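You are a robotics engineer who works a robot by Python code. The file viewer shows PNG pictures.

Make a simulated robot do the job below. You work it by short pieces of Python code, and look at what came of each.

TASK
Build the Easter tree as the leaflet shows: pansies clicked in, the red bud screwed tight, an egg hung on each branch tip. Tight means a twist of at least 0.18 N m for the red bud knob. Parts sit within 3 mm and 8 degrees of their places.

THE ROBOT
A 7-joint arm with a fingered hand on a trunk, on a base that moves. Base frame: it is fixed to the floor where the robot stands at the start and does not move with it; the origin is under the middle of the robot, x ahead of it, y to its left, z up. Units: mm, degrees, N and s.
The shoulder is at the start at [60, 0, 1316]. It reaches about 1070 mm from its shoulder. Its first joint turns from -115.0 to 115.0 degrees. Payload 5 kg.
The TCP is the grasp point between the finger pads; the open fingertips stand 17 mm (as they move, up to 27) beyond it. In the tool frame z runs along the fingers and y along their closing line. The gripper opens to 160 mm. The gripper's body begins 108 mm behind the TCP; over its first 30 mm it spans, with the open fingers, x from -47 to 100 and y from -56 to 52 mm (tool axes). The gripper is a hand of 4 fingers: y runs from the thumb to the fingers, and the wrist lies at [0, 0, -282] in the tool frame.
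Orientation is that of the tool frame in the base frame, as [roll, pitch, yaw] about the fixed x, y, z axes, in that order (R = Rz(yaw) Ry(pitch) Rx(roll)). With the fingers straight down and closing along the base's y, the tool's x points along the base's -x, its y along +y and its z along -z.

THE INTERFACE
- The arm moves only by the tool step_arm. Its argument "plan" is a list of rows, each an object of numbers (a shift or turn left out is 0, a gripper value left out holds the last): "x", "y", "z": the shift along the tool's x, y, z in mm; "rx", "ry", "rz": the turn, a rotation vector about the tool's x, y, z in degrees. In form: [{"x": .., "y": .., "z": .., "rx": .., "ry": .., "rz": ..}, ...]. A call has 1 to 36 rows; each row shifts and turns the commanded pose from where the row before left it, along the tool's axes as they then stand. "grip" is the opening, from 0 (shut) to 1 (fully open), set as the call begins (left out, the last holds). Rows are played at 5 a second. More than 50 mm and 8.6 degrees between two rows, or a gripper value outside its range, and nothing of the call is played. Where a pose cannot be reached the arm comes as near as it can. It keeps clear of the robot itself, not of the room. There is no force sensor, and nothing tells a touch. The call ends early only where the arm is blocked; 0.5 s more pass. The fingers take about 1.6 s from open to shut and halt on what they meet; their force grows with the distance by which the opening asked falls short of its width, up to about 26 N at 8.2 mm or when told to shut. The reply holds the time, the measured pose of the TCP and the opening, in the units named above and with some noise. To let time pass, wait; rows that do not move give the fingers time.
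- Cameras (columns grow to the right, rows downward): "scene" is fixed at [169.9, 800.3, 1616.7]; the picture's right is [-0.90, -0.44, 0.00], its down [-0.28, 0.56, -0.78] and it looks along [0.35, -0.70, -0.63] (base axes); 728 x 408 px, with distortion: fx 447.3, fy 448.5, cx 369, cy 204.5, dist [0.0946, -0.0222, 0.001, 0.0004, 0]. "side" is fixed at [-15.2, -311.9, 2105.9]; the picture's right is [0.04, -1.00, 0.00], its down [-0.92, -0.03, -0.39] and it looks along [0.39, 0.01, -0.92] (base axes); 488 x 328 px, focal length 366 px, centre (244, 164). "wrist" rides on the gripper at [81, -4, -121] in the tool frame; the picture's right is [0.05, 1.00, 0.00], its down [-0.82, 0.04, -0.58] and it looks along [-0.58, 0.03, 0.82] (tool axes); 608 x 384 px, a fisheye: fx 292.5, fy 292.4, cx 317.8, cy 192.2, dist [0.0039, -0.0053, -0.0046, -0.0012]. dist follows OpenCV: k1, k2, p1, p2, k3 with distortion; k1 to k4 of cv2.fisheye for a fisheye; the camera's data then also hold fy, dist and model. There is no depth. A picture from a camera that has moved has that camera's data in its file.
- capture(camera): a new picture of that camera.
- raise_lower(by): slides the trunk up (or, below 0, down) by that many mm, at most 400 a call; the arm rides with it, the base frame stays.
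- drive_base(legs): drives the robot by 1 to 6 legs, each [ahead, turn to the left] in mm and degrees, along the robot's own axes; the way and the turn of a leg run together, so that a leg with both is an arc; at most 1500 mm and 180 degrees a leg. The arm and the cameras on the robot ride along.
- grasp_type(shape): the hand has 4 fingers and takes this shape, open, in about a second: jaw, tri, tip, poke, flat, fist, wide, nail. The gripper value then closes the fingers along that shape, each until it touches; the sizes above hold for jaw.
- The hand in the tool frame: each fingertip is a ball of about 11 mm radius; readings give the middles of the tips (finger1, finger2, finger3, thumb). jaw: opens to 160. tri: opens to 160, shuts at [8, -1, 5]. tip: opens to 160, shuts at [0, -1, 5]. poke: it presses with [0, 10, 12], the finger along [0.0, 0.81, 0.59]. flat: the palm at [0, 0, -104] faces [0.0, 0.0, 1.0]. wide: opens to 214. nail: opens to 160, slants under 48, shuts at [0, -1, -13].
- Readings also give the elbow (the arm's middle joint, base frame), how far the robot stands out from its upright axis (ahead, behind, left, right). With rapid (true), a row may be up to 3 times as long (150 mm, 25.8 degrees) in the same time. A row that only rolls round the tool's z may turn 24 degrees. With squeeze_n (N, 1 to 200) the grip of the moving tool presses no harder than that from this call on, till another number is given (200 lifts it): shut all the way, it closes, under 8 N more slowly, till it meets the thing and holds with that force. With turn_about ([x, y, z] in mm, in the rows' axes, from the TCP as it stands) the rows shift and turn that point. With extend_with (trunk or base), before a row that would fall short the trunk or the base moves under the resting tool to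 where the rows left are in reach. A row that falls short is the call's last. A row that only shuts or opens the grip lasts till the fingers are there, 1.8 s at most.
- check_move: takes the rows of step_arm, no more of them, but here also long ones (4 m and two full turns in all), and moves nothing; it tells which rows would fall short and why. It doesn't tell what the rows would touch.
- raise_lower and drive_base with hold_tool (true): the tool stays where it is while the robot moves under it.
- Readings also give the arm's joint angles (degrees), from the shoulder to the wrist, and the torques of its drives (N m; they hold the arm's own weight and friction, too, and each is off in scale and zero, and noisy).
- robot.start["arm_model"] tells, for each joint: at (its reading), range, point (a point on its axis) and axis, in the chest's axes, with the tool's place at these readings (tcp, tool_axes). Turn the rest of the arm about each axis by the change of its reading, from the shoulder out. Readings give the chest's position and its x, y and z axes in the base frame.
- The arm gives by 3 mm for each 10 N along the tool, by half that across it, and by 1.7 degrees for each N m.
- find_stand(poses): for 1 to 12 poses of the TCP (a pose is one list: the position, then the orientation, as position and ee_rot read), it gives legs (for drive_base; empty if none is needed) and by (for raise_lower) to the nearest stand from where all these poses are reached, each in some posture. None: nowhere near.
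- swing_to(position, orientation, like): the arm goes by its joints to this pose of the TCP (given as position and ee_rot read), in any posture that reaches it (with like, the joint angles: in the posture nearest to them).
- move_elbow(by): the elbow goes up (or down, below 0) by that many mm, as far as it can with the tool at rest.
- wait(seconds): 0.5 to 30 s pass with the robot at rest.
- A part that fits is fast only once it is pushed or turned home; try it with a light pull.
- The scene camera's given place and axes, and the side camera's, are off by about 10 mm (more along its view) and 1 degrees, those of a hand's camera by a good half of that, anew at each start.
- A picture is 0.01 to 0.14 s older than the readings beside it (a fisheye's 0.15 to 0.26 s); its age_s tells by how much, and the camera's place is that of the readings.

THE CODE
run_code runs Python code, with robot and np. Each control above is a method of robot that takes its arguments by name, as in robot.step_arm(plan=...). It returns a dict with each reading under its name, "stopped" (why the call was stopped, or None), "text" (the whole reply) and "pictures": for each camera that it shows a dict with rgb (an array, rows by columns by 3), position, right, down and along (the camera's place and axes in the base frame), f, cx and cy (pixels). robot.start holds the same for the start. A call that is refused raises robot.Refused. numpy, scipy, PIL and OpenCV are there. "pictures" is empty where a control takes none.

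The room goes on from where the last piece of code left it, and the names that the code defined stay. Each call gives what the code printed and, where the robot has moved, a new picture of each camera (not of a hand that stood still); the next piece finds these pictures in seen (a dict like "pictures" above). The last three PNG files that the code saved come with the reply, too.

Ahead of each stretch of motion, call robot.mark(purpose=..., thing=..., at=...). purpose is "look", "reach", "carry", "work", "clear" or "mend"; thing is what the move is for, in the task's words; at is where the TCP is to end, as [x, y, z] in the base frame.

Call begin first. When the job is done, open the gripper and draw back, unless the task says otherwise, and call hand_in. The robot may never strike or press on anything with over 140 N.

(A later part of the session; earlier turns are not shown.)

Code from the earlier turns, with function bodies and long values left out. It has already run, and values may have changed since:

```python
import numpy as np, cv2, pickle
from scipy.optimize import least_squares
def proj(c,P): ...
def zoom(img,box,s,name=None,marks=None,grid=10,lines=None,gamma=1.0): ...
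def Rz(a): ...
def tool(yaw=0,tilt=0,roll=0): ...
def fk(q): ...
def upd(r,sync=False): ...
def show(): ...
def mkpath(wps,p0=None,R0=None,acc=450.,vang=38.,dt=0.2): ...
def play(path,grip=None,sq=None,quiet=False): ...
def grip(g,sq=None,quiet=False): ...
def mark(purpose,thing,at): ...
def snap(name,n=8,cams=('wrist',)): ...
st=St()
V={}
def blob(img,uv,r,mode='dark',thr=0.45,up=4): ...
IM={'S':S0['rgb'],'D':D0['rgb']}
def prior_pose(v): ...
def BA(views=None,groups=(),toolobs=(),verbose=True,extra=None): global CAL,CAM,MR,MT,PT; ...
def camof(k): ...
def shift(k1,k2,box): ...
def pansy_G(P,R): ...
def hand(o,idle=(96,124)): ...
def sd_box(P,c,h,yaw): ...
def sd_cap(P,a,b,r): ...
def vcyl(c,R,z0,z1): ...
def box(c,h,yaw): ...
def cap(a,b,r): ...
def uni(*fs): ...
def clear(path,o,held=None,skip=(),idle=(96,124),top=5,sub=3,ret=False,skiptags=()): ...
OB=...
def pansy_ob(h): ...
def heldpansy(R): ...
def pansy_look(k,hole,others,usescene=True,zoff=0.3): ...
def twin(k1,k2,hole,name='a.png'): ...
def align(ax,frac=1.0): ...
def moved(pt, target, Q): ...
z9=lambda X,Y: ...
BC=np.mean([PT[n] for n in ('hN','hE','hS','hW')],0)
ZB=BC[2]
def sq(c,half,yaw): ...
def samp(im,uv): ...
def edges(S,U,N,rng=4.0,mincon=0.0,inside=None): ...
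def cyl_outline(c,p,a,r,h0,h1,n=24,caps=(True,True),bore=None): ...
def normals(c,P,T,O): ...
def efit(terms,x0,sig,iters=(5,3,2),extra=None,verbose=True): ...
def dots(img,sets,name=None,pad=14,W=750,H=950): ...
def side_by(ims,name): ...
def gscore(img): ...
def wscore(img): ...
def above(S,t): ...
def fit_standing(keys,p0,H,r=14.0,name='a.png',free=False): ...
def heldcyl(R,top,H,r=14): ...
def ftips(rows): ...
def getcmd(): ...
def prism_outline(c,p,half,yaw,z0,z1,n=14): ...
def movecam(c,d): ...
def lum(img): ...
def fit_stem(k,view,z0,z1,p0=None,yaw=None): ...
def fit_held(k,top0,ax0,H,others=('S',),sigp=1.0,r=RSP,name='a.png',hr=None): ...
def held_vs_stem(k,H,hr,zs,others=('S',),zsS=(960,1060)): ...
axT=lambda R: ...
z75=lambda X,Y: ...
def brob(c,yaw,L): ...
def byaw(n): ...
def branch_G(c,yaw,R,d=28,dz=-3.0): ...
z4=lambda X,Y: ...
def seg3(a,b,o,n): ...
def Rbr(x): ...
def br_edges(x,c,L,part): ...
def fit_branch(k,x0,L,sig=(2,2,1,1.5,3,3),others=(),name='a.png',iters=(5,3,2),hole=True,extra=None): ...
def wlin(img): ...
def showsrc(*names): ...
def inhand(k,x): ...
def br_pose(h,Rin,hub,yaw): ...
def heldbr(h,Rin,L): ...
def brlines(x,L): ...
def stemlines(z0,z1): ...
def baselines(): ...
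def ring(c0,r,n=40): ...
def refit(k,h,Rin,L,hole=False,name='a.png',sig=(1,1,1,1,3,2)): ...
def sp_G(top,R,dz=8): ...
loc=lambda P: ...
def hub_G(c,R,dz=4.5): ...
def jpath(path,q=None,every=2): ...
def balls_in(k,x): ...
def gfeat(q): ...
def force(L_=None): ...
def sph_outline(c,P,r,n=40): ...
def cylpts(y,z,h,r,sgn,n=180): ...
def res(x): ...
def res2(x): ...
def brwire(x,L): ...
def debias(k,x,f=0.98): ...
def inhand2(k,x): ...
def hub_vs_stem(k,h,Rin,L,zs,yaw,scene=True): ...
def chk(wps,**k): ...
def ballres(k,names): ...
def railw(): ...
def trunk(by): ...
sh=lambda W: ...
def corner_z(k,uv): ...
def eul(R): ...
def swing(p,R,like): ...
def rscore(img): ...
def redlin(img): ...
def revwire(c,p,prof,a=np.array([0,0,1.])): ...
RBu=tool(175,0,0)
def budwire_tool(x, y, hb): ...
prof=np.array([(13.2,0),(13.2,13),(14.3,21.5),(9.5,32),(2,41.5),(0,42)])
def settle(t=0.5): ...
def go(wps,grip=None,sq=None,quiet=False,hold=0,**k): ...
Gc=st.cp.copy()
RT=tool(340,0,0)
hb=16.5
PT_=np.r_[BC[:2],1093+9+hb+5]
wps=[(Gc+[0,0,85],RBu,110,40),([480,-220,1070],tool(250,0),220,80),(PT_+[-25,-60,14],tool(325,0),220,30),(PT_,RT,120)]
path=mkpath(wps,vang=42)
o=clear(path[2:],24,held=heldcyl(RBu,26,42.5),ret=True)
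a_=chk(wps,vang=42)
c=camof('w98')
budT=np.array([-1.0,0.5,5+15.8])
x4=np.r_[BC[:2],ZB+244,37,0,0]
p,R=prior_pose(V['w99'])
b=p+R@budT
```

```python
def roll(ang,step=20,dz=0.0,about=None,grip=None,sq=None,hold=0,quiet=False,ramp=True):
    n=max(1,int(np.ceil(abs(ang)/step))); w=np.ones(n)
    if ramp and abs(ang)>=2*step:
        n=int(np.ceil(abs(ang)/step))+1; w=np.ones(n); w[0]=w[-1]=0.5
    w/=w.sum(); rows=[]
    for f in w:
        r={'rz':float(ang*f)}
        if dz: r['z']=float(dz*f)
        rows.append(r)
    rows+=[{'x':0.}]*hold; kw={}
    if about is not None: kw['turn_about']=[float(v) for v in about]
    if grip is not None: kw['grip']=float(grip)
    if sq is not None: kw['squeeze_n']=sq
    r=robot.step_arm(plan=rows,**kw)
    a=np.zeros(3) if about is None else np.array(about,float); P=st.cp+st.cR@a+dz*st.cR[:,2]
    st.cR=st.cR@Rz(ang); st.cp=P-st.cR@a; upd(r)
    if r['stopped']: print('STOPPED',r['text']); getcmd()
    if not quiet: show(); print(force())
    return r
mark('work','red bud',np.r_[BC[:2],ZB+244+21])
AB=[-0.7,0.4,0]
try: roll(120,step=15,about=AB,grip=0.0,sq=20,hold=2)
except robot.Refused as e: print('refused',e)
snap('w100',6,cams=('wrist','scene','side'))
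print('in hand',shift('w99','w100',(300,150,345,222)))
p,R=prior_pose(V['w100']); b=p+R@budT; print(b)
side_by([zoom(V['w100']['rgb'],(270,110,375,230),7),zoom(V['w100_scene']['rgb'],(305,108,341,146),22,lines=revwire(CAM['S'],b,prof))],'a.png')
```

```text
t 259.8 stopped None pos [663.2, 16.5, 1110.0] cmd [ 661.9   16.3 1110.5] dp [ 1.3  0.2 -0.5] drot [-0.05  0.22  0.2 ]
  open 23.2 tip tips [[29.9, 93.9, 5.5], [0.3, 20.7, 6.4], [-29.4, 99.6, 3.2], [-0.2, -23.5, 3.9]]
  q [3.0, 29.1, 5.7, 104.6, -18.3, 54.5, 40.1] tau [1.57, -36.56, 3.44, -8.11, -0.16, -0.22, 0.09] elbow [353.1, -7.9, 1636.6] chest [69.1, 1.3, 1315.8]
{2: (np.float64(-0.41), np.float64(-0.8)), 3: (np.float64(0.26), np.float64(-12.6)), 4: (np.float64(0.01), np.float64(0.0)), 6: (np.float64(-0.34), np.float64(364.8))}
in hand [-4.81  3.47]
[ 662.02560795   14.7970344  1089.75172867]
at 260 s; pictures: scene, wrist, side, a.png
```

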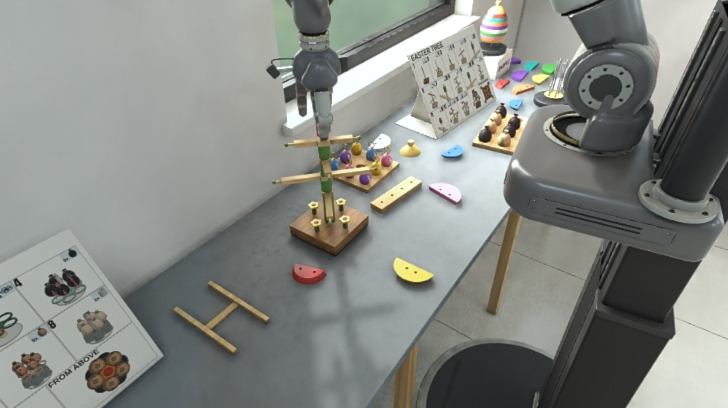

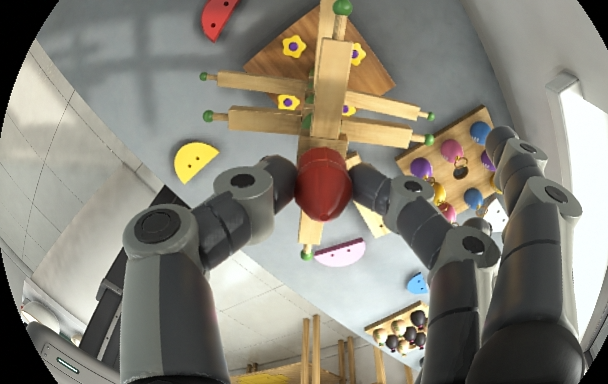

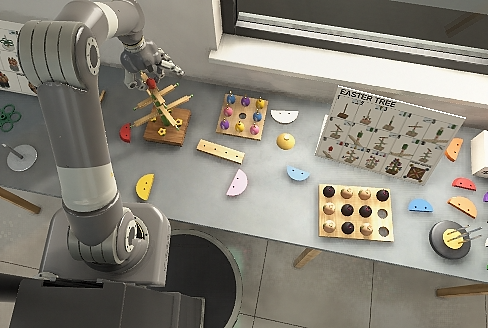

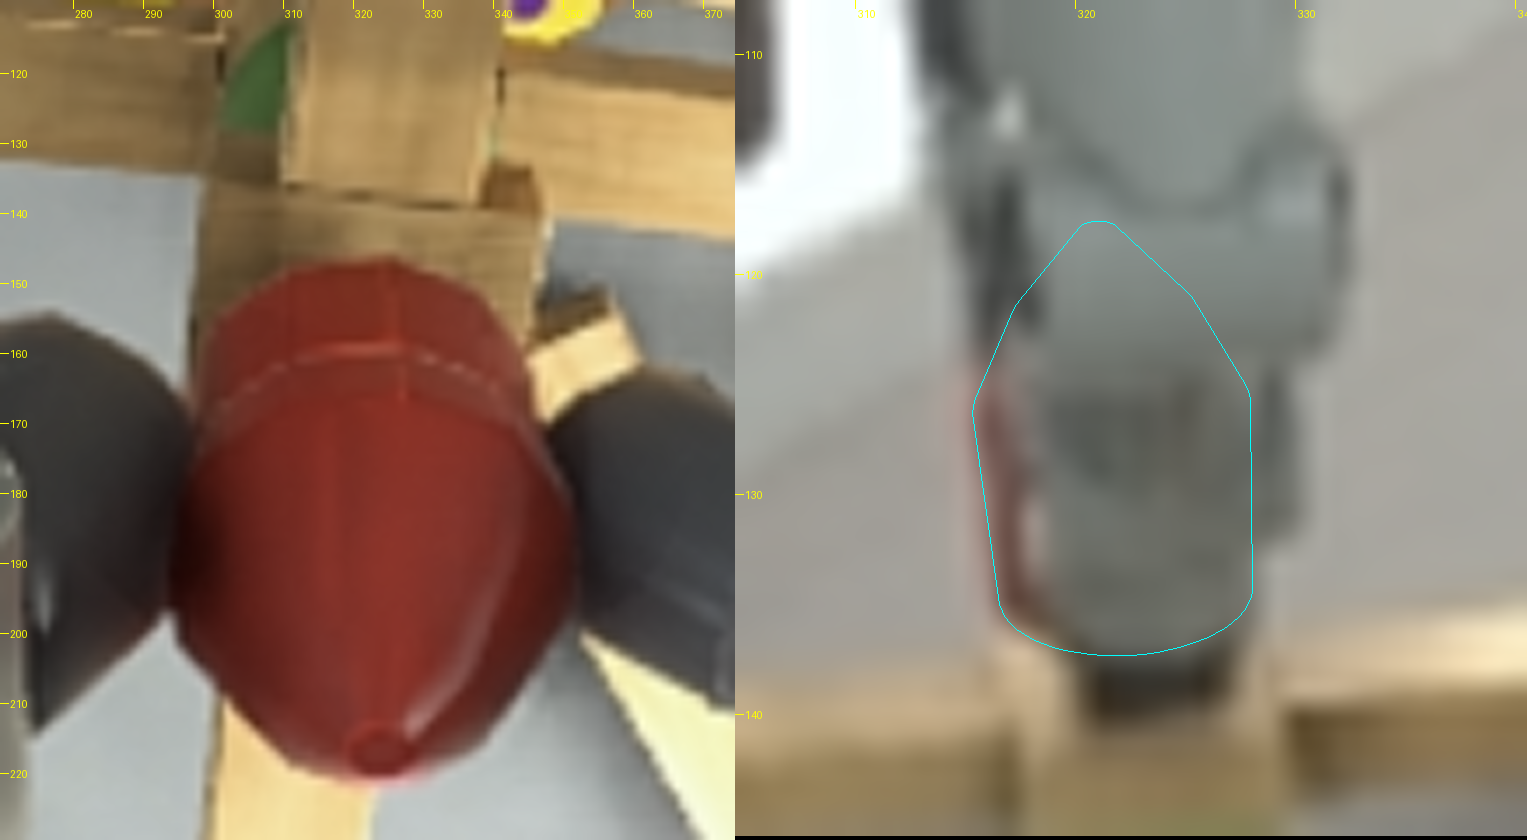

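```python
p,R=prior_pose(V['w100'])
for out,dn in ((0,0),(0,13),(8,13),(8,17)): print(out,dn,proj(CAM['S'],p+R@[0,-23.5-out,3.9+dn])[0].round(1))
roll(125,step=18,dz=2.2,about=AB,hold=2)
snap('w101',6,cams=('wrist','scene','side'))
p,R=prior_pose(V['w101']); b=p+R@budT; print(b)
side_by([zoom(V['w101']['rgb'],(270,110,375,230),7),zoom(V['w101_scene']['rgb'],(305,108,341,146),22,lines=revwire(CAM['S'],b,prof))],'a.png')
```

```text
0 0 [323.2 132.9]
0 13 [323.6 138.1]
8 13 [324.2 139.8]
8 17 [324.4 141.4]
t 262.0 stopped None pos [661.9, 15.5, 1107.3] cmd [ 662.1   14.8 1108.3] dp [-0.2  0.7 -1. ] drot [-0.01  0.1  -0.  ]
  open 22.8 tip tips [[29.9, 93.9, 5.5], [-0.2, 21.7, 6.9], [-29.4, 99.6, 3.2], [-0.2, -23.5, 3.9]]
  q [-19.8, 31.0, -23.0, 104.9, 1.3, 55.2, 149.2] tau [0.76, -34.48, -1.63, -8.54, -0.04, 0.08, 0.14] elbow [350.2, 64.1, 1627.2] chest [69.2, 1.1, 1316.3]
{2: (np.float64(0.64), np.float64(1.3)), 3: (np.float64(-0.52), np.float64(-6.0)), 4: (np.float64(-0.55), np.float64(-1.8)), 6: (np.float64(-0.03), np.float64(153.5))}
[ 660.96321129   15.70995126 1087.09125192]
at 262 s; pictures: scene, wrist, side, a.png
```

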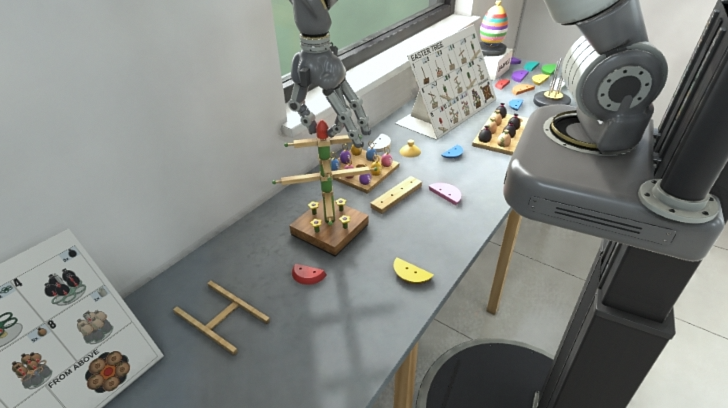

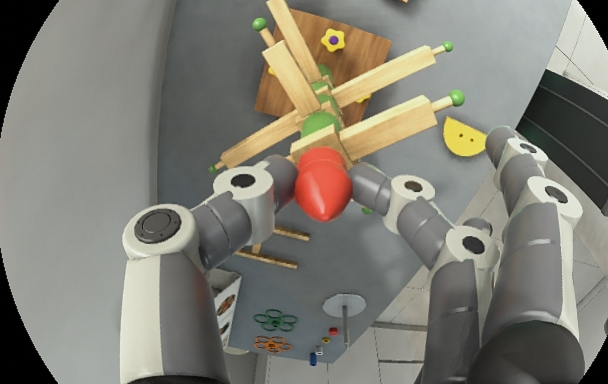

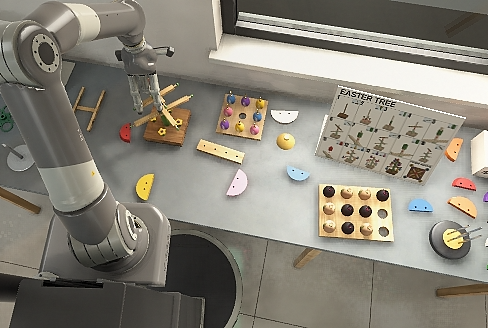

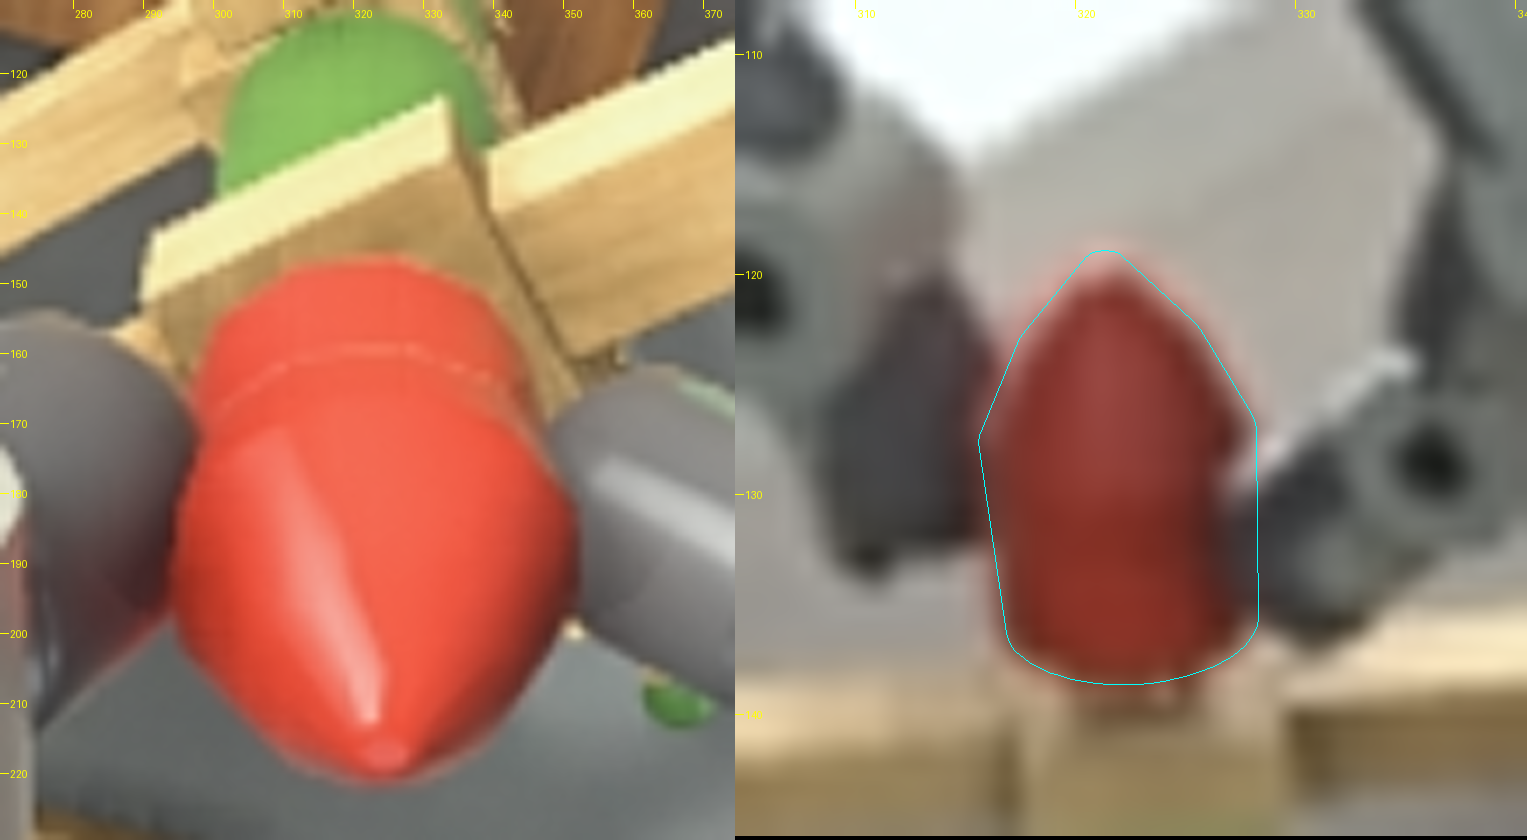

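```python
grip(39/160,quiet=True)
roll(-345,step=24,dz=-2.3,about=AB,hold=1)
snap('w102',8,cams=('wrist','scene','side'))
p,R=prior_pose(V['w102']); bb=np.r_[BC[:2],1087.1]; print(R.T@(bb-p))
side_by([zoom(V['w102']['rgb'],(260,110,385,230),6.5,lines=revwire(camof('w102'),bb,prof)),zoom(V['w102_scene']['rgb'],(305,108,341,146),20,lines=revwire(CAM['S'],bb,prof))],'a.png')
print(shift('w101_scene','w102_scene',(316,119,327,128)))
```

```text
t 267.3 stopped None pos [660.7, 15.2, 1111.2] cmd [ 661.9   14.8 1110.6] dp [-1.2  0.4  0.6] drot [ 0.08 -0.12 -0.  ]
  open 37.6 tip tips [[30.2, 125.3, -14.6], [0.1, 29.9, 7.5], [-29.7, 123.3, -13.9], [0.1, -31.2, 4.1]]
  q [35.9, 38.5, 48.7, 105.1, -52.6, 62.0, -157.3] tau [1.5, -33.25, 9.88, -7.08, 0.09, 0.09, 0.1] elbow [359.3, -127.5, 1603.4] chest [68.6, 0.4, 1315.8]
{2: (np.float64(-0.18), np.float64(-0.4)), 3: (np.float64(-0.06), np.float64(0.3)), 4: (np.float64(0.22), np.float64(0.8)), 6: (np.float64(0.01), np.float64(23.3))}
[-0.44367692 -0.05668767 23.69595746]
[0.26 1.6 ]
at 267 s; pictures: scene, wrist, side, a.png
```

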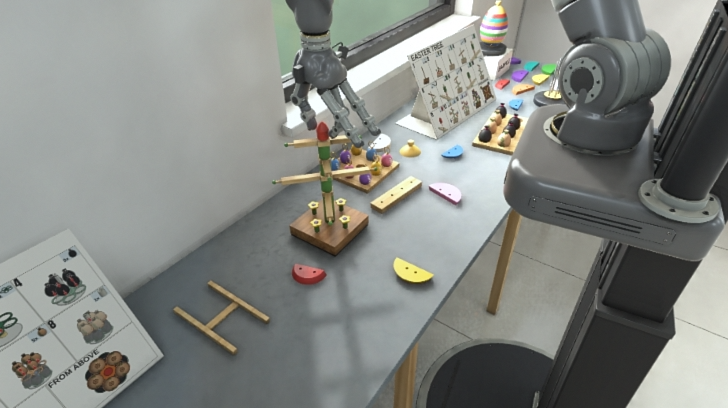

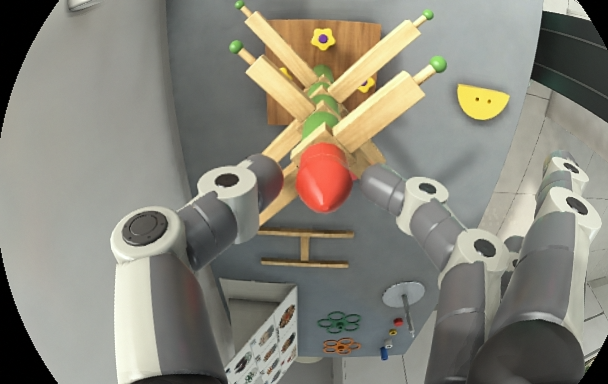

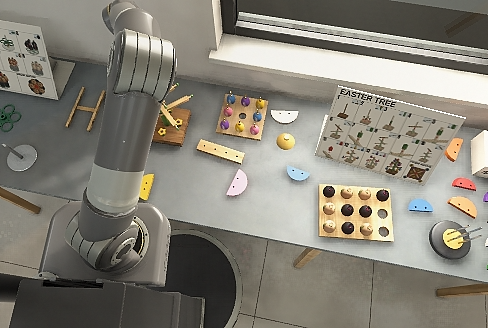

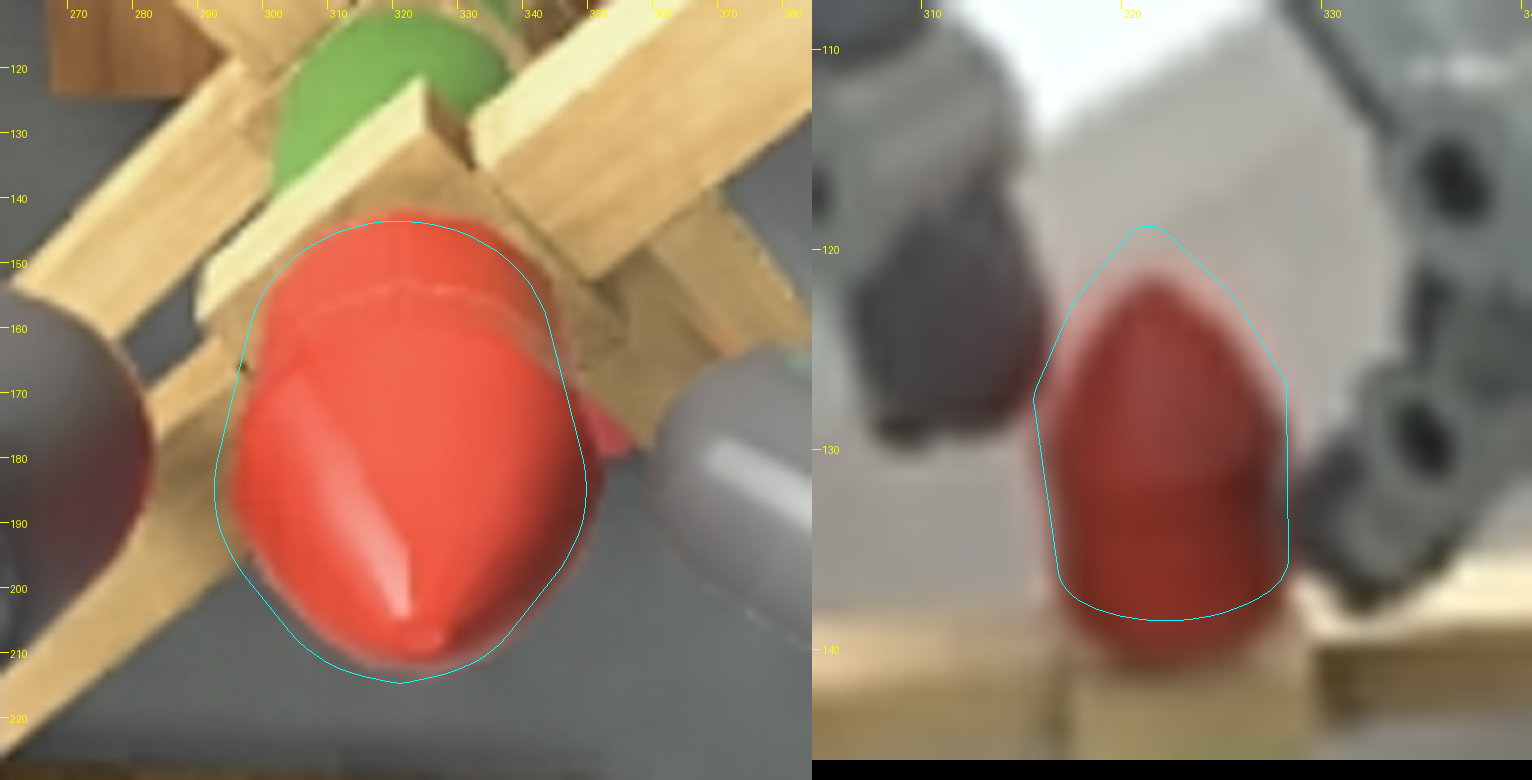

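```python
go([(st.cp+[0,0,-5.4],st.cR,25)],quiet=True)
grip(0.0,sq=20,quiet=True); print(st.r['opening'],force())
go([(st.cp+[0,0,-1.2],st.cR,10)],hold=1); print(force())
snap('w103',6,cams=('wrist','scene'))
AB=[-0.4,0.4,0]
roll(170,step=20,dz=0.5,about=AB,hold=2)
snap('w104',6,cams=('wrist','scene','side'))
print(shift('w102_scene','w103_scene',(316,120,327,129)),shift('w102_scene','w104_scene',(316,120,327,129)),shift('w53_scene','w104_scene',(290,225,370,255)))
bb=np.r_[BC[:2],1082.2]
side_by([zoom(V[k]['rgb'],(270,120,375,230),4,lines=revwire(camof(k),bb,prof)) for k in('w103','w104')]+[zoom(V['w104_scene']['rgb'],(305,112,341,146),14,lines=revwire(CAM['S'],bb,prof))],'a.png')
```

```text
25.0 {2: (np.float64(-0.55), np.float64(-1.3)), 3: (np.float64(0.5), np.float64(-2.5)), 4: (np.float64(-1.01), np.float64(-3.7)), 6: (np.float64(-0.24), np.float64(-732.2))}
t 270.2 stopped None pos [660.8, 14.3, 1103.8] cmd [ 661.9   14.8 1104. ] dp [-1.1 -0.5 -0.2] drot [-0.02 -0.1  -0.3 ]
  open 25.0 tip tips [[29.9, 95.9, 3.6], [-0.4, 21.0, 5.8], [-30.3, 98.0, 3.1], [0.0, -22.8, 3.1]]
  q [35.6, 39.0, 48.2, 105.2, -52.9, 61.4, -156.6] tau [1.78, -32.5, 9.81, -6.88, 0.03, -0.03, 0.04] elbow [363.7, -130.1, 1600.8] chest [68.4, 0.3, 1315.9]
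{2: (np.float64(0.81), np.float64(1.9)), 3: (np.float64(-0.15), np.float64(0.7)), 4: (np.float64(0.34), np.float64(1.2)), 6: (np.float64(-0.11), np.float64(-504.6))}
t 272.7 stopped None pos [660.7, 17.4, 1103.4] cmd [ 661.2   15.6 1103.5] dp [-0.5  1.8 -0.1] drot [-0.  -0.2 -0.3]
  open 25.2 tip tips [[30.3, 93.4, 5.1], [-0.4, 21.0, 5.8], [-29.7, 98.4, 4.1], [0.0, -22.8, 3.1]]
  q [11.5, 30.1, 16.4, 105.5, -25.5, 53.4, -3.0] tau [3.09, -34.17, 2.11, -8.6, -0.7, -0.7, 0.05] elbow [353.3, -33.5, 1631.3] chest [69.1, -0.7, 1315.8]
{2: (np.float64(1.28), np.float64(2.5)), 3: (np.float64(-2.65), np.float64(43.5)), 4: (np.float64(-0.6), np.float64(-2.0)), 6: (np.float64(-0.79), np.float64(-986.3))}
[0.61 0.16] [0.02 0.24] [ 0.01 -0.04]
at 273 s; pictures: scene, wrist, side, a.png
```

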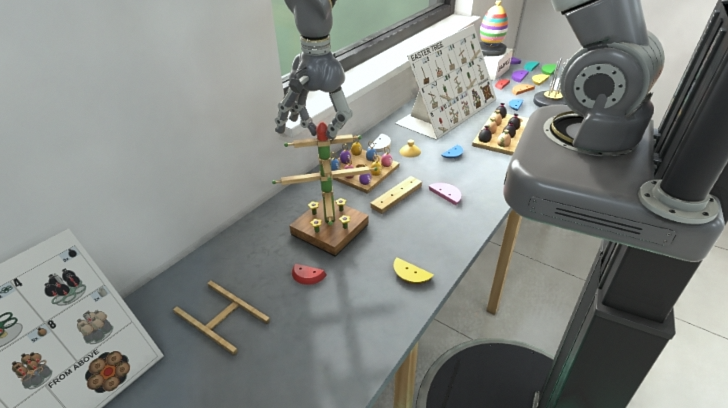

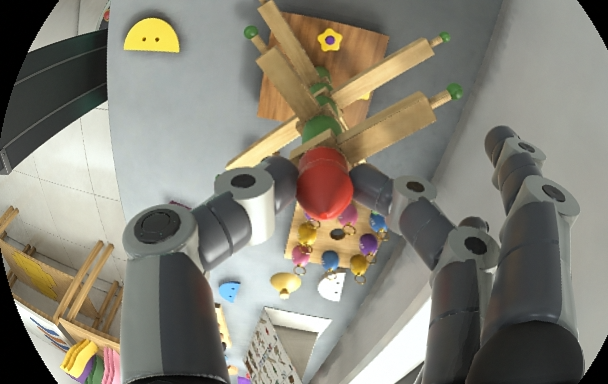

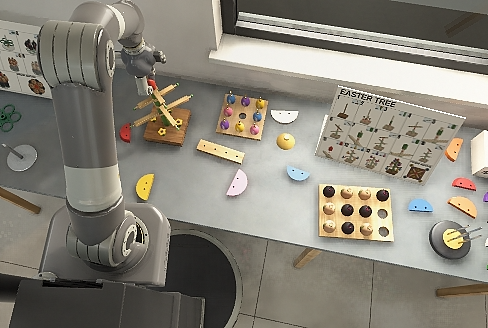

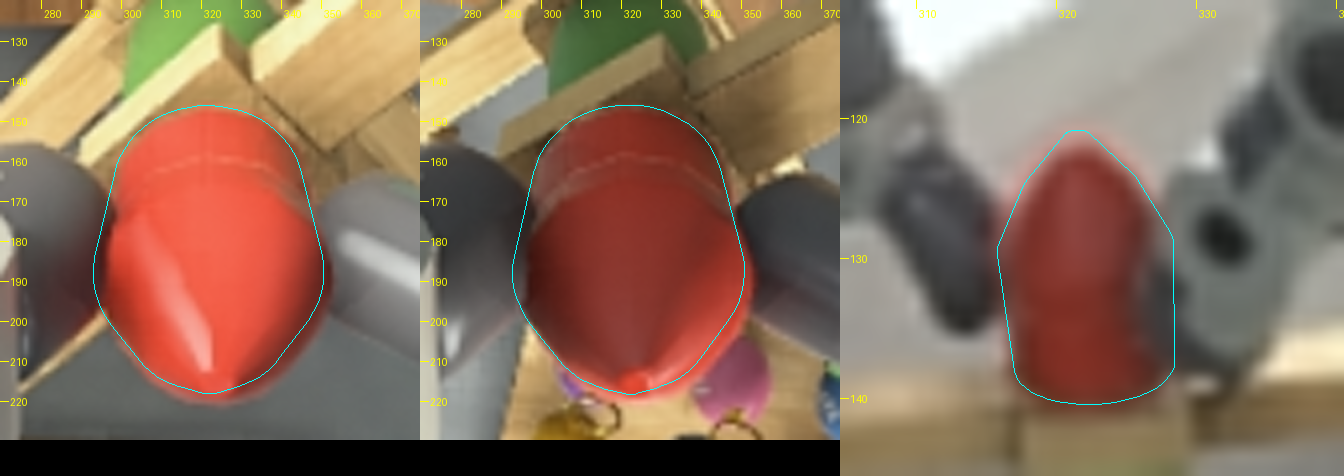

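```python
def gfeat7(q):
    p,R,pts,axs=fk(np.array(q,float)); g=np.array([0,0,-1.]); F={}
    for j in range(7):
        pp=[] if j==0 else [pts[3],pts[5],p,p+R@[100,0,0]] if j<3 else [pts[5],p,p+R@[100,0,0]] if j==3 else [p,p+R@[100,0,0]] if j<6 else [p+R@[100,0,0]]
        F[j]=[axs[j]@np.cross(x-pts[j],g)/1000 for x in pp]+[1]
    return F,p,pts,axs
FE=[gfeat7(L_['joint angles'])[0] for L_ in st.log]; TQ=np.array([L_['joint torques'] for L_ in st.log]); G7={}; SD7=[]
for j in range(7):
    A=np.array([f[j] for f in FE]); s=least_squares(lambda w:A@w-TQ[:,j],np.zeros(A.shape[1]),loss='soft_l1',f_scale=0.3 if j<4 else 0.08); G7[j]=s.x
    SD7.append(1.5*np.median(np.abs(TQ[:,j]-A@s.x)))
SD7=np.array(SD7); print(SD7.round(2))
def wrench(L_=None):
    L_=st.log[-1] if L_ is None else L_
    F,p,pts,axs=gfeat7(L_['joint angles']); r=np.array([L_['joint torques'][j]-np.dot(F[j],G7[j]) for j in range(7)])
    J=np.array([np.r_[np.cross(axs[j],p-pts[j])/1000,axs[j][2]] for j in range(7)])
    w=np.linalg.lstsq(J/SD7[:,None],-r/SD7,rcond=None)[0]
    return 'F on hand',w[:3].round(1),'Mz',round(w[3],2),'res7',round(r[6],2)
for L_ in st.log[-9:]: print(L_['time'],L_['joint angles'][6],wrench(L_))
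print(st.cp,st.q,st.r['opening'])
```

```text
[0.26 0.66 0.36 0.35 0.07 0.13 0.07]
257.4 -66.6 ('F on hand', array([ 0.1, -0.4,  7. ]), 'Mz', np.float64(-0.01), 'res7', np.float64(-0.06))
259.8 40.1 ('F on hand', array([-0.9,  0.2,  0.9]), 'Mz', np.float64(-0.08), 'res7', np.float64(-0.02))
262.0 149.2 ('F on hand', array([-0.2, -0.3, -0.6]), 'Mz', np.float64(-0.03), 'res7', np.float64(0.03))
263.5 149.6 ('F on hand', array([0.2, 0.2, 0. ]), 'Mz', np.float64(-0.01), 'res7', np.float64(0.01))
267.3 -157.3 ('F on hand', array([ 0.3, -0.2,  0.2]), 'Mz', np.float64(0.01), 'res7', np.float64(-0.01))
267.9 -156.7 ('F on hand', array([ 0.5,  0.1, -0.2]), 'Mz', np.float64(-0.04), 'res7', np.float64(-0.04))
269.4 -156.7 ('F on hand', array([-0.9,  0. , -1.6]), 'Mz', np.float64(-0.09), 'res7', np.float64(-0.1))
270.2 -156.6 ('F on hand', array([-0.1, -0.1,  1.5]), 'Mz', np.float64(-0.03), 'res7', np.float64(-0.07))
272.7 -3.0 ('F on hand', array([-2.9,  3.1,  3.6]), 'Mz', np.float64(-0.03), 'res7', np.float64(-0.07))
[ 661.18162543   15.6138475  1103.5       ] [ 11.5  30.1  16.4 105.5 -25.5  53.4  -3. ] 25.2
at 273 s; pictures: none, as the robot has not moved
```

```python
print(st.p,st.cp,st.q)
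print(st.r['text'])
for L_ in st.log[-6:]: print(wrench(L_))
snap('w105',8,('wrist','scene','side'))
zoom(V['w105']['rgb'],(160,0,480,384),2.6,'a.png',grid=20)
zoom(V['w105_scene']['rgb'],(200,60,440,330),3.5,'b.png',grid=20)
```

```text
[ 660.7   17.4 1103.4] [ 661.18162543   15.6138475  1103.5       ] [ 11.5  30.1  16.4 105.5 -25.5  53.4  -3. ]
time: 272.7
position: [660.7, 17.4, 1103.4]
ee_rot: [179.8, 0.0, 89.7]
opening: 25.2
shape: tip
fingertips: [[30.3, 93.4, 5.1], [-0.4, 21.0, 5.8], [-29.7, 98.4, 4.1], [0.0, -22.8, 3.1]]
joint angles: [11.5, 30.1, 16.4, 105.5, -25.5, 53.4, -3.0]
joint torques: [3.09, -34.17, 2.11, -8.6, -0.7, -0.7, 0.05]
elbow: [353.3, -33.5, 1631.3]
joints allow a turn about the tool's z of: [290.0, -190.0]
trunk travel left (down, up): [-925.0, 65.0]
robot x, y, heading: [71.7, 1.3, 0.3]
stands out: [702.0, 302.0, 345.0, 345.0]
chest position: [69.1, -0.7, 1315.8]
chest axes: [[1.0, 0.0025, 0.0003], [-0.0025, 1.0, -0.0006], [-0.0003, 0.0006, 1.0]]
('F on hand', array([0.2, 0.2, 0. ]), 'Mz', np.float64(-0.01), 'res7', np.float64(0.01))
('F on hand', array([ 0.3, -0.2,  0.2]), 'Mz', np.float64(0.01), 'res7', np.float64(-0.01))
('F on hand', array([ 0.5,  0.1, -0.2]), 'Mz', np.float64(-0.04), 'res7', np.float64(-0.04))
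('F on hand', array([-0.9,  0. , -1.6]), 'Mz', np.float64(-0.09), 'res7', np.float64(-0.1))
('F on hand', array([-0.1, -0.1,  1.5]), 'Mz', np.float64(-0.03), 'res7', np.float64(-0.07))
('F on hand', array([-2.9,  3.1,  3.6]), 'Mz', np.float64(-0.03), 'res7', np.float64(-0.07))
at 273 s; pictures: a.png, b.png
```

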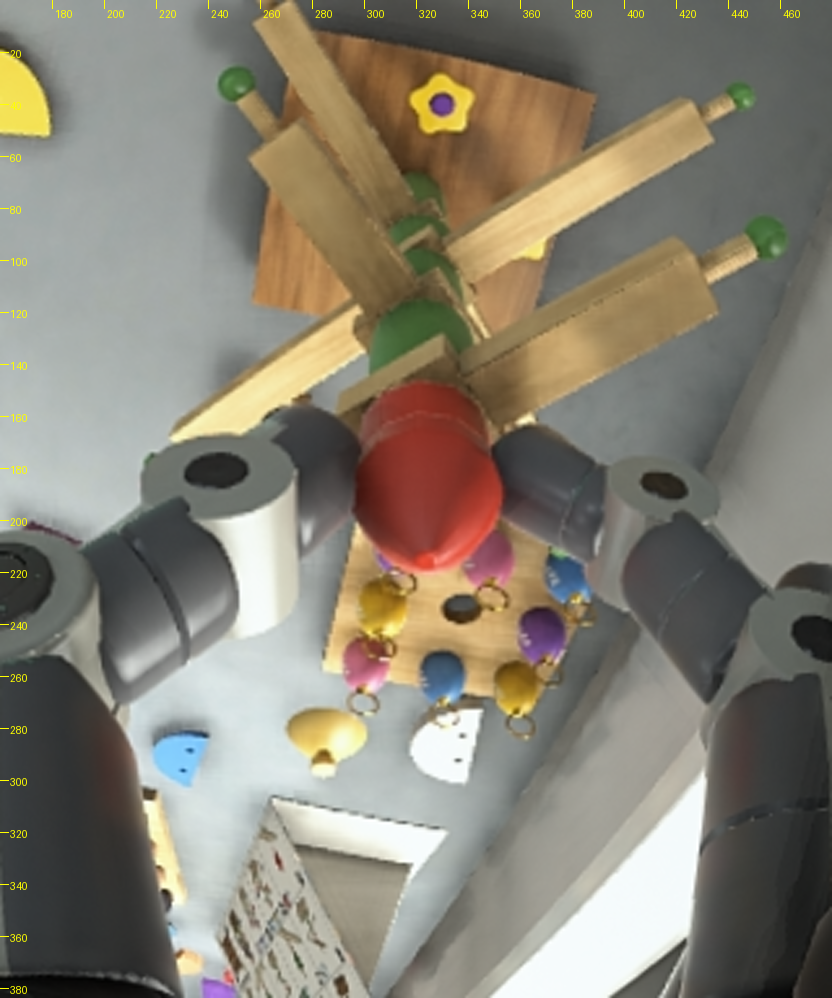

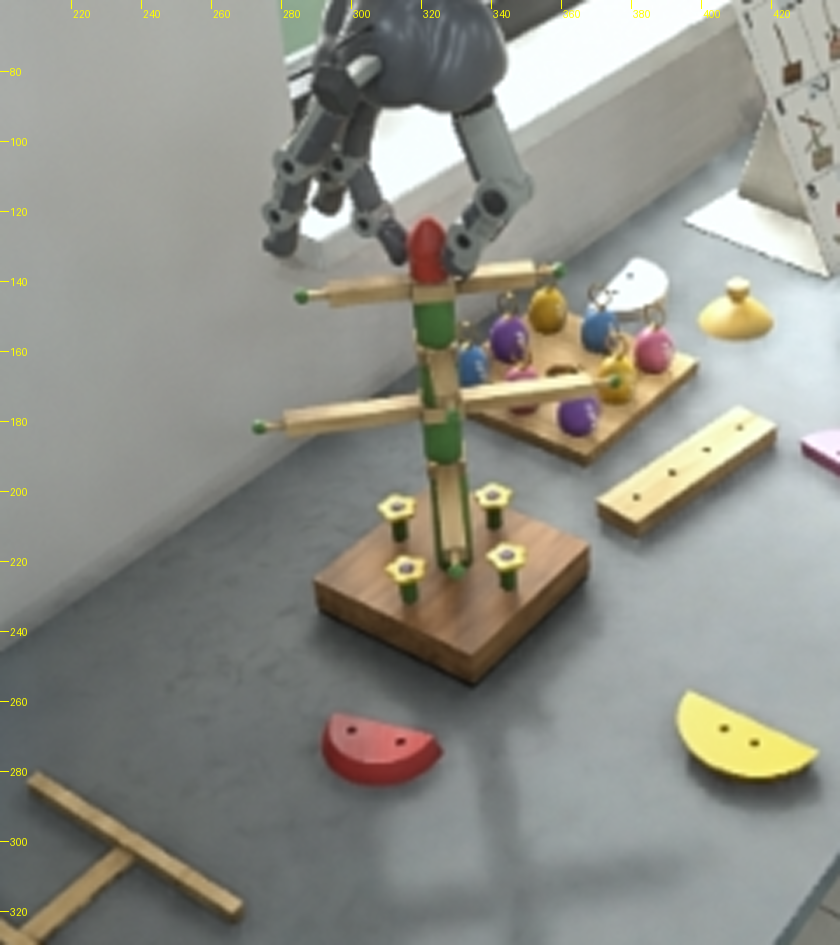

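```python
def roll(ang,step=20,dz=0.0,about=None,grip=None,sq=None,hold=0,quiet=False,ramp=True,pre=None,still=0):
    n=max(1,int(np.ceil(abs(ang)/step))); w=np.ones(n)
    if ramp and abs(ang)>=2*step:
        n=int(np.ceil(abs(ang)/step))+1; w=np.ones(n); w[0]=w[-1]=0.5
    w/=w.sum(); rows=[{'x':0.}]*still
    if pre is not None:
        d=st.cR.T@np.array(pre,float); rows=rows+[{'x':float(d[0]),'y':float(d[1]),'z':float(d[2])}]
    for f in w:
        r={'rz':float(ang*f)}
        if dz: r['z']=float(dz*f)
        rows.append(r)
    rows+=[{'x':0.}]*hold; kw={}
    if about is not None: kw['turn_about']=[float(v) for v in about]
    if grip is not None: kw['grip']=float(grip)
    if sq is not None: kw['squeeze_n']=sq
    r=robot.step_arm(plan=rows,**kw)
    if pre is not None: st.cp=st.cp+np.array(pre,float)
    a=np.zeros(3) if about is None else np.array(about,float); P=st.cp+st.cR@a+dz*st.cR[:,2]
    st.cR=st.cR@Rz(ang); st.cp=P-st.cR@a; upd(r)
    if r['stopped']: print('STOPPED',r['text']); getcmd()
    if not quiet: show(); print(wrench())
    return r
print(AB)
mark('work','red bud',[660.5,16.3,1103])
r=roll(180,step=20,dz=0.5,about=AB,hold=2,pre=[-0.6,0.6,0])
print(r['text'])
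snap('w106',8,('wrist','scene','side'))
zoom(V['w106']['rgb'],(160,0,480,384),2.6,'a.png',grid=20)
side_by([zoom(V[k+'_scene']['rgb'],(295,100,350,165),8,grid=10) for k in ('w105','w106')],'b.png')
```

```text
[-0.4, 0.4, 0]
t 275.4 stopped None pos [661.9, 14.6, 1103.6] cmd [ 661.4   15.4 1103. ] dp [ 0.5 -0.8  0.6] drot [ 0.1 -0.1 -0.5]
  open 25.2 tip tips [[30.3, 93.4, 5.1], [-0.4, 21.0, 5.8], [-29.7, 98.4, 4.1], [0.0, -22.8, 3.1]]
  q [-21.8, 31.9, -25.6, 105.0, 3.5, 55.0, 153.2] tau [0.36, -32.89, -0.15, -7.71, 0.31, 0.18, 0.17] elbow [353.8, 71.8, 1621.7] chest [68.9, -0.0, 1315.4]
('F on hand', array([-0.7, -1.9,  3.2]), 'Mz', np.float64(-0.0), 'res7', np.float64(0.06))
time: 275.4
position: [661.9, 14.6, 1103.6]
ee_rot: [-179.9, 0.1, -90.5]
opening: 25.2
shape: tip
fingertips: [[30.3, 93.4, 5.1], [-0.4, 21.0, 5.8], [-29.7, 98.4, 4.1], [0.0, -22.8, 3.1]]
joint angles: [-21.8, 31.9, -25.6, 105.0, 3.5, 55.0, 153.2]
joint torques: [0.36, -32.89, -0.15, -7.71, 0.31, 0.18, 0.17]
elbow: [353.8, 71.8, 1621.7]
joints allow a turn about the tool's z of: [110.0, -360.0]
trunk travel left (down, up): [-925.0, 65.0]
robot x, y, heading: [71.7, 1.3, 0.3]
stands out: [672.0, 302.0, 345.0, 345.0]
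chest position: [68.9, -0.0, 1315.4]
chest axes: [[1.0, 0.0023, 0.0002], [-0.0023, 1.0, 0.0002], [-0.0002, -0.0002, 1.0]]
at 275 s; pictures: scene, wrist, side, a.png, b.png
```

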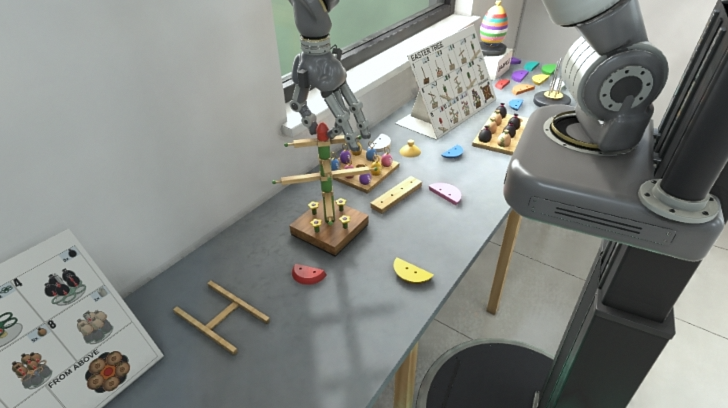

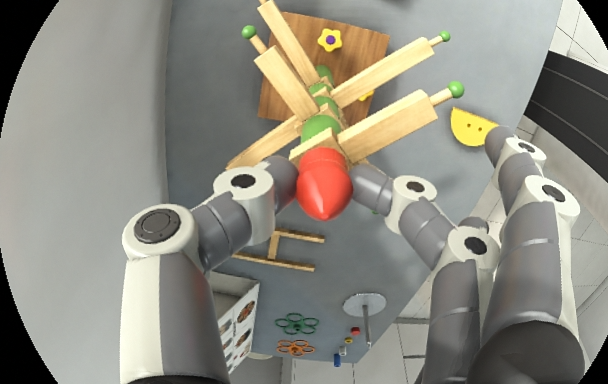

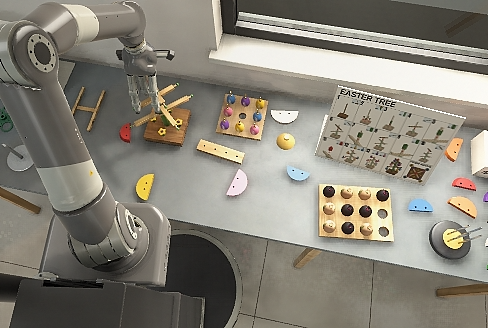

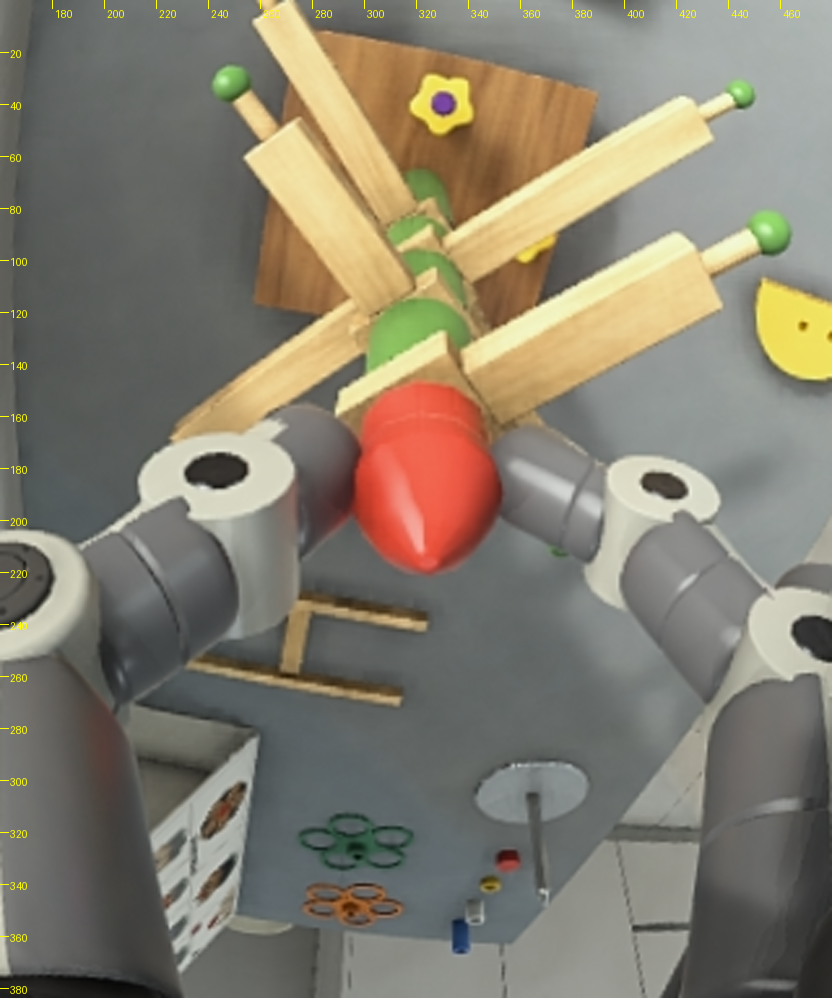

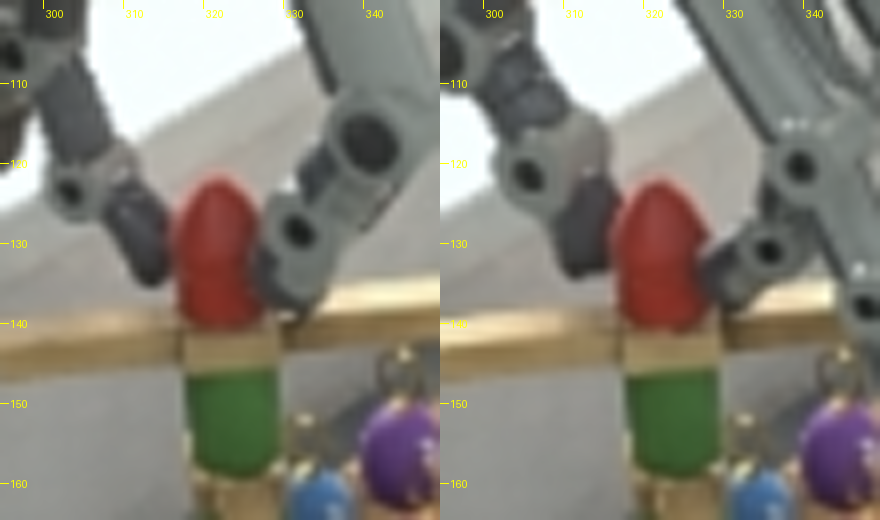

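```python
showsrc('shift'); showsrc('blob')
def redmask(img):
    im=img.astype(float); return np.clip((im[...,0]-np.maximum(im[...,1],im[...,2]))/ (im[...,0]+1),0,1)
def budrows(k):
    m=redmask(V[k+'_scene']['rgb'])[112:150,319:325].mean(1)
    mx=np.median(m[14:26]); f=m/mx
    top=[i for i in range(len(f)-1) if f[i]<0.5<=f[i+1]]; bot=[i for i in range(len(f)-1) if f[i]>=0.5>f[i+1]]
    t=top[0]+(0.5-f[top[0]])/(f[top[0]+1]-f[top[0]]); b=bot[-1]+(f[bot[-1]]-0.5)/(f[bot[-1]]-f[bot[-1]+1])
    return round(112+t,2),round(112+b,2)
for k in ['w100','w101','w102','w103','w104','w105','w106']:
    if k+'_scene' in V:
        try: print(k,budrows(k),V[k]['cp'])
        except Exception as e: print(k,e)
print(proj(CAM['S'],np.array([[661,15.4,1082.],[661,15.4,1092.]])))
```

```text
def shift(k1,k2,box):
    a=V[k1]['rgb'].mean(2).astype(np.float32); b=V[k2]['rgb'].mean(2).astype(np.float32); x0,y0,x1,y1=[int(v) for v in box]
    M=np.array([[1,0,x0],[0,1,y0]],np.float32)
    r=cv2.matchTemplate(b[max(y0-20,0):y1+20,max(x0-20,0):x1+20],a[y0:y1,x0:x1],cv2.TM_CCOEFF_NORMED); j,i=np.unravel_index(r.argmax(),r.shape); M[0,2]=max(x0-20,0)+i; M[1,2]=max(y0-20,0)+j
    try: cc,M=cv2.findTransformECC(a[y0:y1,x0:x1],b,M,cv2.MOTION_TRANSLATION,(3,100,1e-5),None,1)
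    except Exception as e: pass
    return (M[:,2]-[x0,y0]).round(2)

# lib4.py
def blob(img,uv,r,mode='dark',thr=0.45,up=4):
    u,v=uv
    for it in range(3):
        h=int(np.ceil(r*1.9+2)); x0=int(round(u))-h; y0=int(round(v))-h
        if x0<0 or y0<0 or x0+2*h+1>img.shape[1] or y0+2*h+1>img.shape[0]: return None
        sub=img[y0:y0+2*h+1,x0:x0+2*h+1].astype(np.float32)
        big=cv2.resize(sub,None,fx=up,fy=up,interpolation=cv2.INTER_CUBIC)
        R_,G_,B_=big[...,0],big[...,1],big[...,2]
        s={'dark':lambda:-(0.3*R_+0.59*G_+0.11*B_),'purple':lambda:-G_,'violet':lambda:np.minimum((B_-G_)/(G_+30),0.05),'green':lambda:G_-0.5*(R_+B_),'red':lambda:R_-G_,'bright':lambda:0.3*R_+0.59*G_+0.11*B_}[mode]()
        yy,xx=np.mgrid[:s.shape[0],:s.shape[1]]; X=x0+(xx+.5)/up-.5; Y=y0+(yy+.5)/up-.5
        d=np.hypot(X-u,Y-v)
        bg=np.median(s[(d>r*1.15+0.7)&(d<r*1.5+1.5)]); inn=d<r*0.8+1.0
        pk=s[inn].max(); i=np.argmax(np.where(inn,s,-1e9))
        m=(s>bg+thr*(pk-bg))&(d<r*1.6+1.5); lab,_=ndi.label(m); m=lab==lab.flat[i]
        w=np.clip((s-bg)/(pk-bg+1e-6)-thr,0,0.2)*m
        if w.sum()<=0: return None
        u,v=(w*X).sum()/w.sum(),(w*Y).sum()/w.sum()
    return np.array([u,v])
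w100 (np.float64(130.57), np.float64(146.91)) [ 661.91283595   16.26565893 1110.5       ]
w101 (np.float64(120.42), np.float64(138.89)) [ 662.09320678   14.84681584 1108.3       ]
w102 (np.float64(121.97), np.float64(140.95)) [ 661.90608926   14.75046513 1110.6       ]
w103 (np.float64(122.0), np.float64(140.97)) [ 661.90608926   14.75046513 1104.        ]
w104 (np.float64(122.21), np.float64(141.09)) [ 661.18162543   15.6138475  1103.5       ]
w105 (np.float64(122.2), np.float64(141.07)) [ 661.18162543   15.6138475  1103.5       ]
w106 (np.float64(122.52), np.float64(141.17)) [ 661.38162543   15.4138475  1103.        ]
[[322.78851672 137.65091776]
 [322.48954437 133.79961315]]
at 275 s; pictures: none, as the robot has not moved
```

```python
mark('work','red bud',[661,16,1103])
r=roll(-340,step=24,dz=0.0,about=[-0.6,0.4,0],grip=44/160,still=2,hold=2)
print(r['text'])
snap('w107',8,('wrist','scene'))
print(budrows('w107'))
zoom(V['w107']['rgb'],(160,0,480,384),2.6,'a.png',grid=20)
```

```text
t 280.4 stopped None pos [661.9, 14.6, 1101.5] cmd [ 661.2   15.3 1103. ] dp [ 0.7 -0.7 -1.5] drot [ 0.09 -0.03 -0.1 ]
  open 43.6 tip tips [[30.5, 124.4, -15.3], [-0.1, 31.2, 5.3], [-29.9, 122.3, -13.1], [-0.1, -34.3, 4.8]]
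  q [35.4, 39.0, 47.9, 105.2, -52.4, 61.1, -147.1] tau [1.29, -33.07, 10.02, -7.16, 0.11, 0.25, 0.06] elbow [360.2, -126.4, 1597.0] chest [69.2, 0.3, 1315.3]
('F on hand', array([ 0.7, -0.2, -0.5]), 'Mz', np.float64(-0.03), 'res7', np.float64(-0.05))
time: 280.4
position: [661.9, 14.6, 1101.5]
ee_rot: [-180.0, 0.1, -110.1]
opening: 43.6
shape: tip
fingertips: [[30.5, 124.4, -15.3], [-0.1, 31.2, 5.3], [-29.9, 122.3, -13.1], [-0.1, -34.3, 4.8]]
joint angles: [35.4, 39.0, 47.9, 105.2, -52.4, 61.1, -147.1]
joint torques: [1.29, -33.07, 10.02, -7.16, 0.11, 0.25, 0.06]
elbow: [360.2, -126.4, 1597.0]
joints allow a turn about the tool's z of: [360.0, -30.0]
trunk travel left (down, up): [-925.0, 65.0]
robot x, y, heading: [71.7, 1.3, 0.3]
stands out: [677.0, 302.0, 345.0, 345.0]
chest position: [69.2, 0.3, 1315.3]
chest axes: [[1.0, 0.0025, 0.0], [-0.0025, 1.0, 0.0], [0.0, 0.0, 1.0]]
(np.float64(122.52), np.float64(141.1))
at 280 s; pictures: scene, wrist, side, a.png
```

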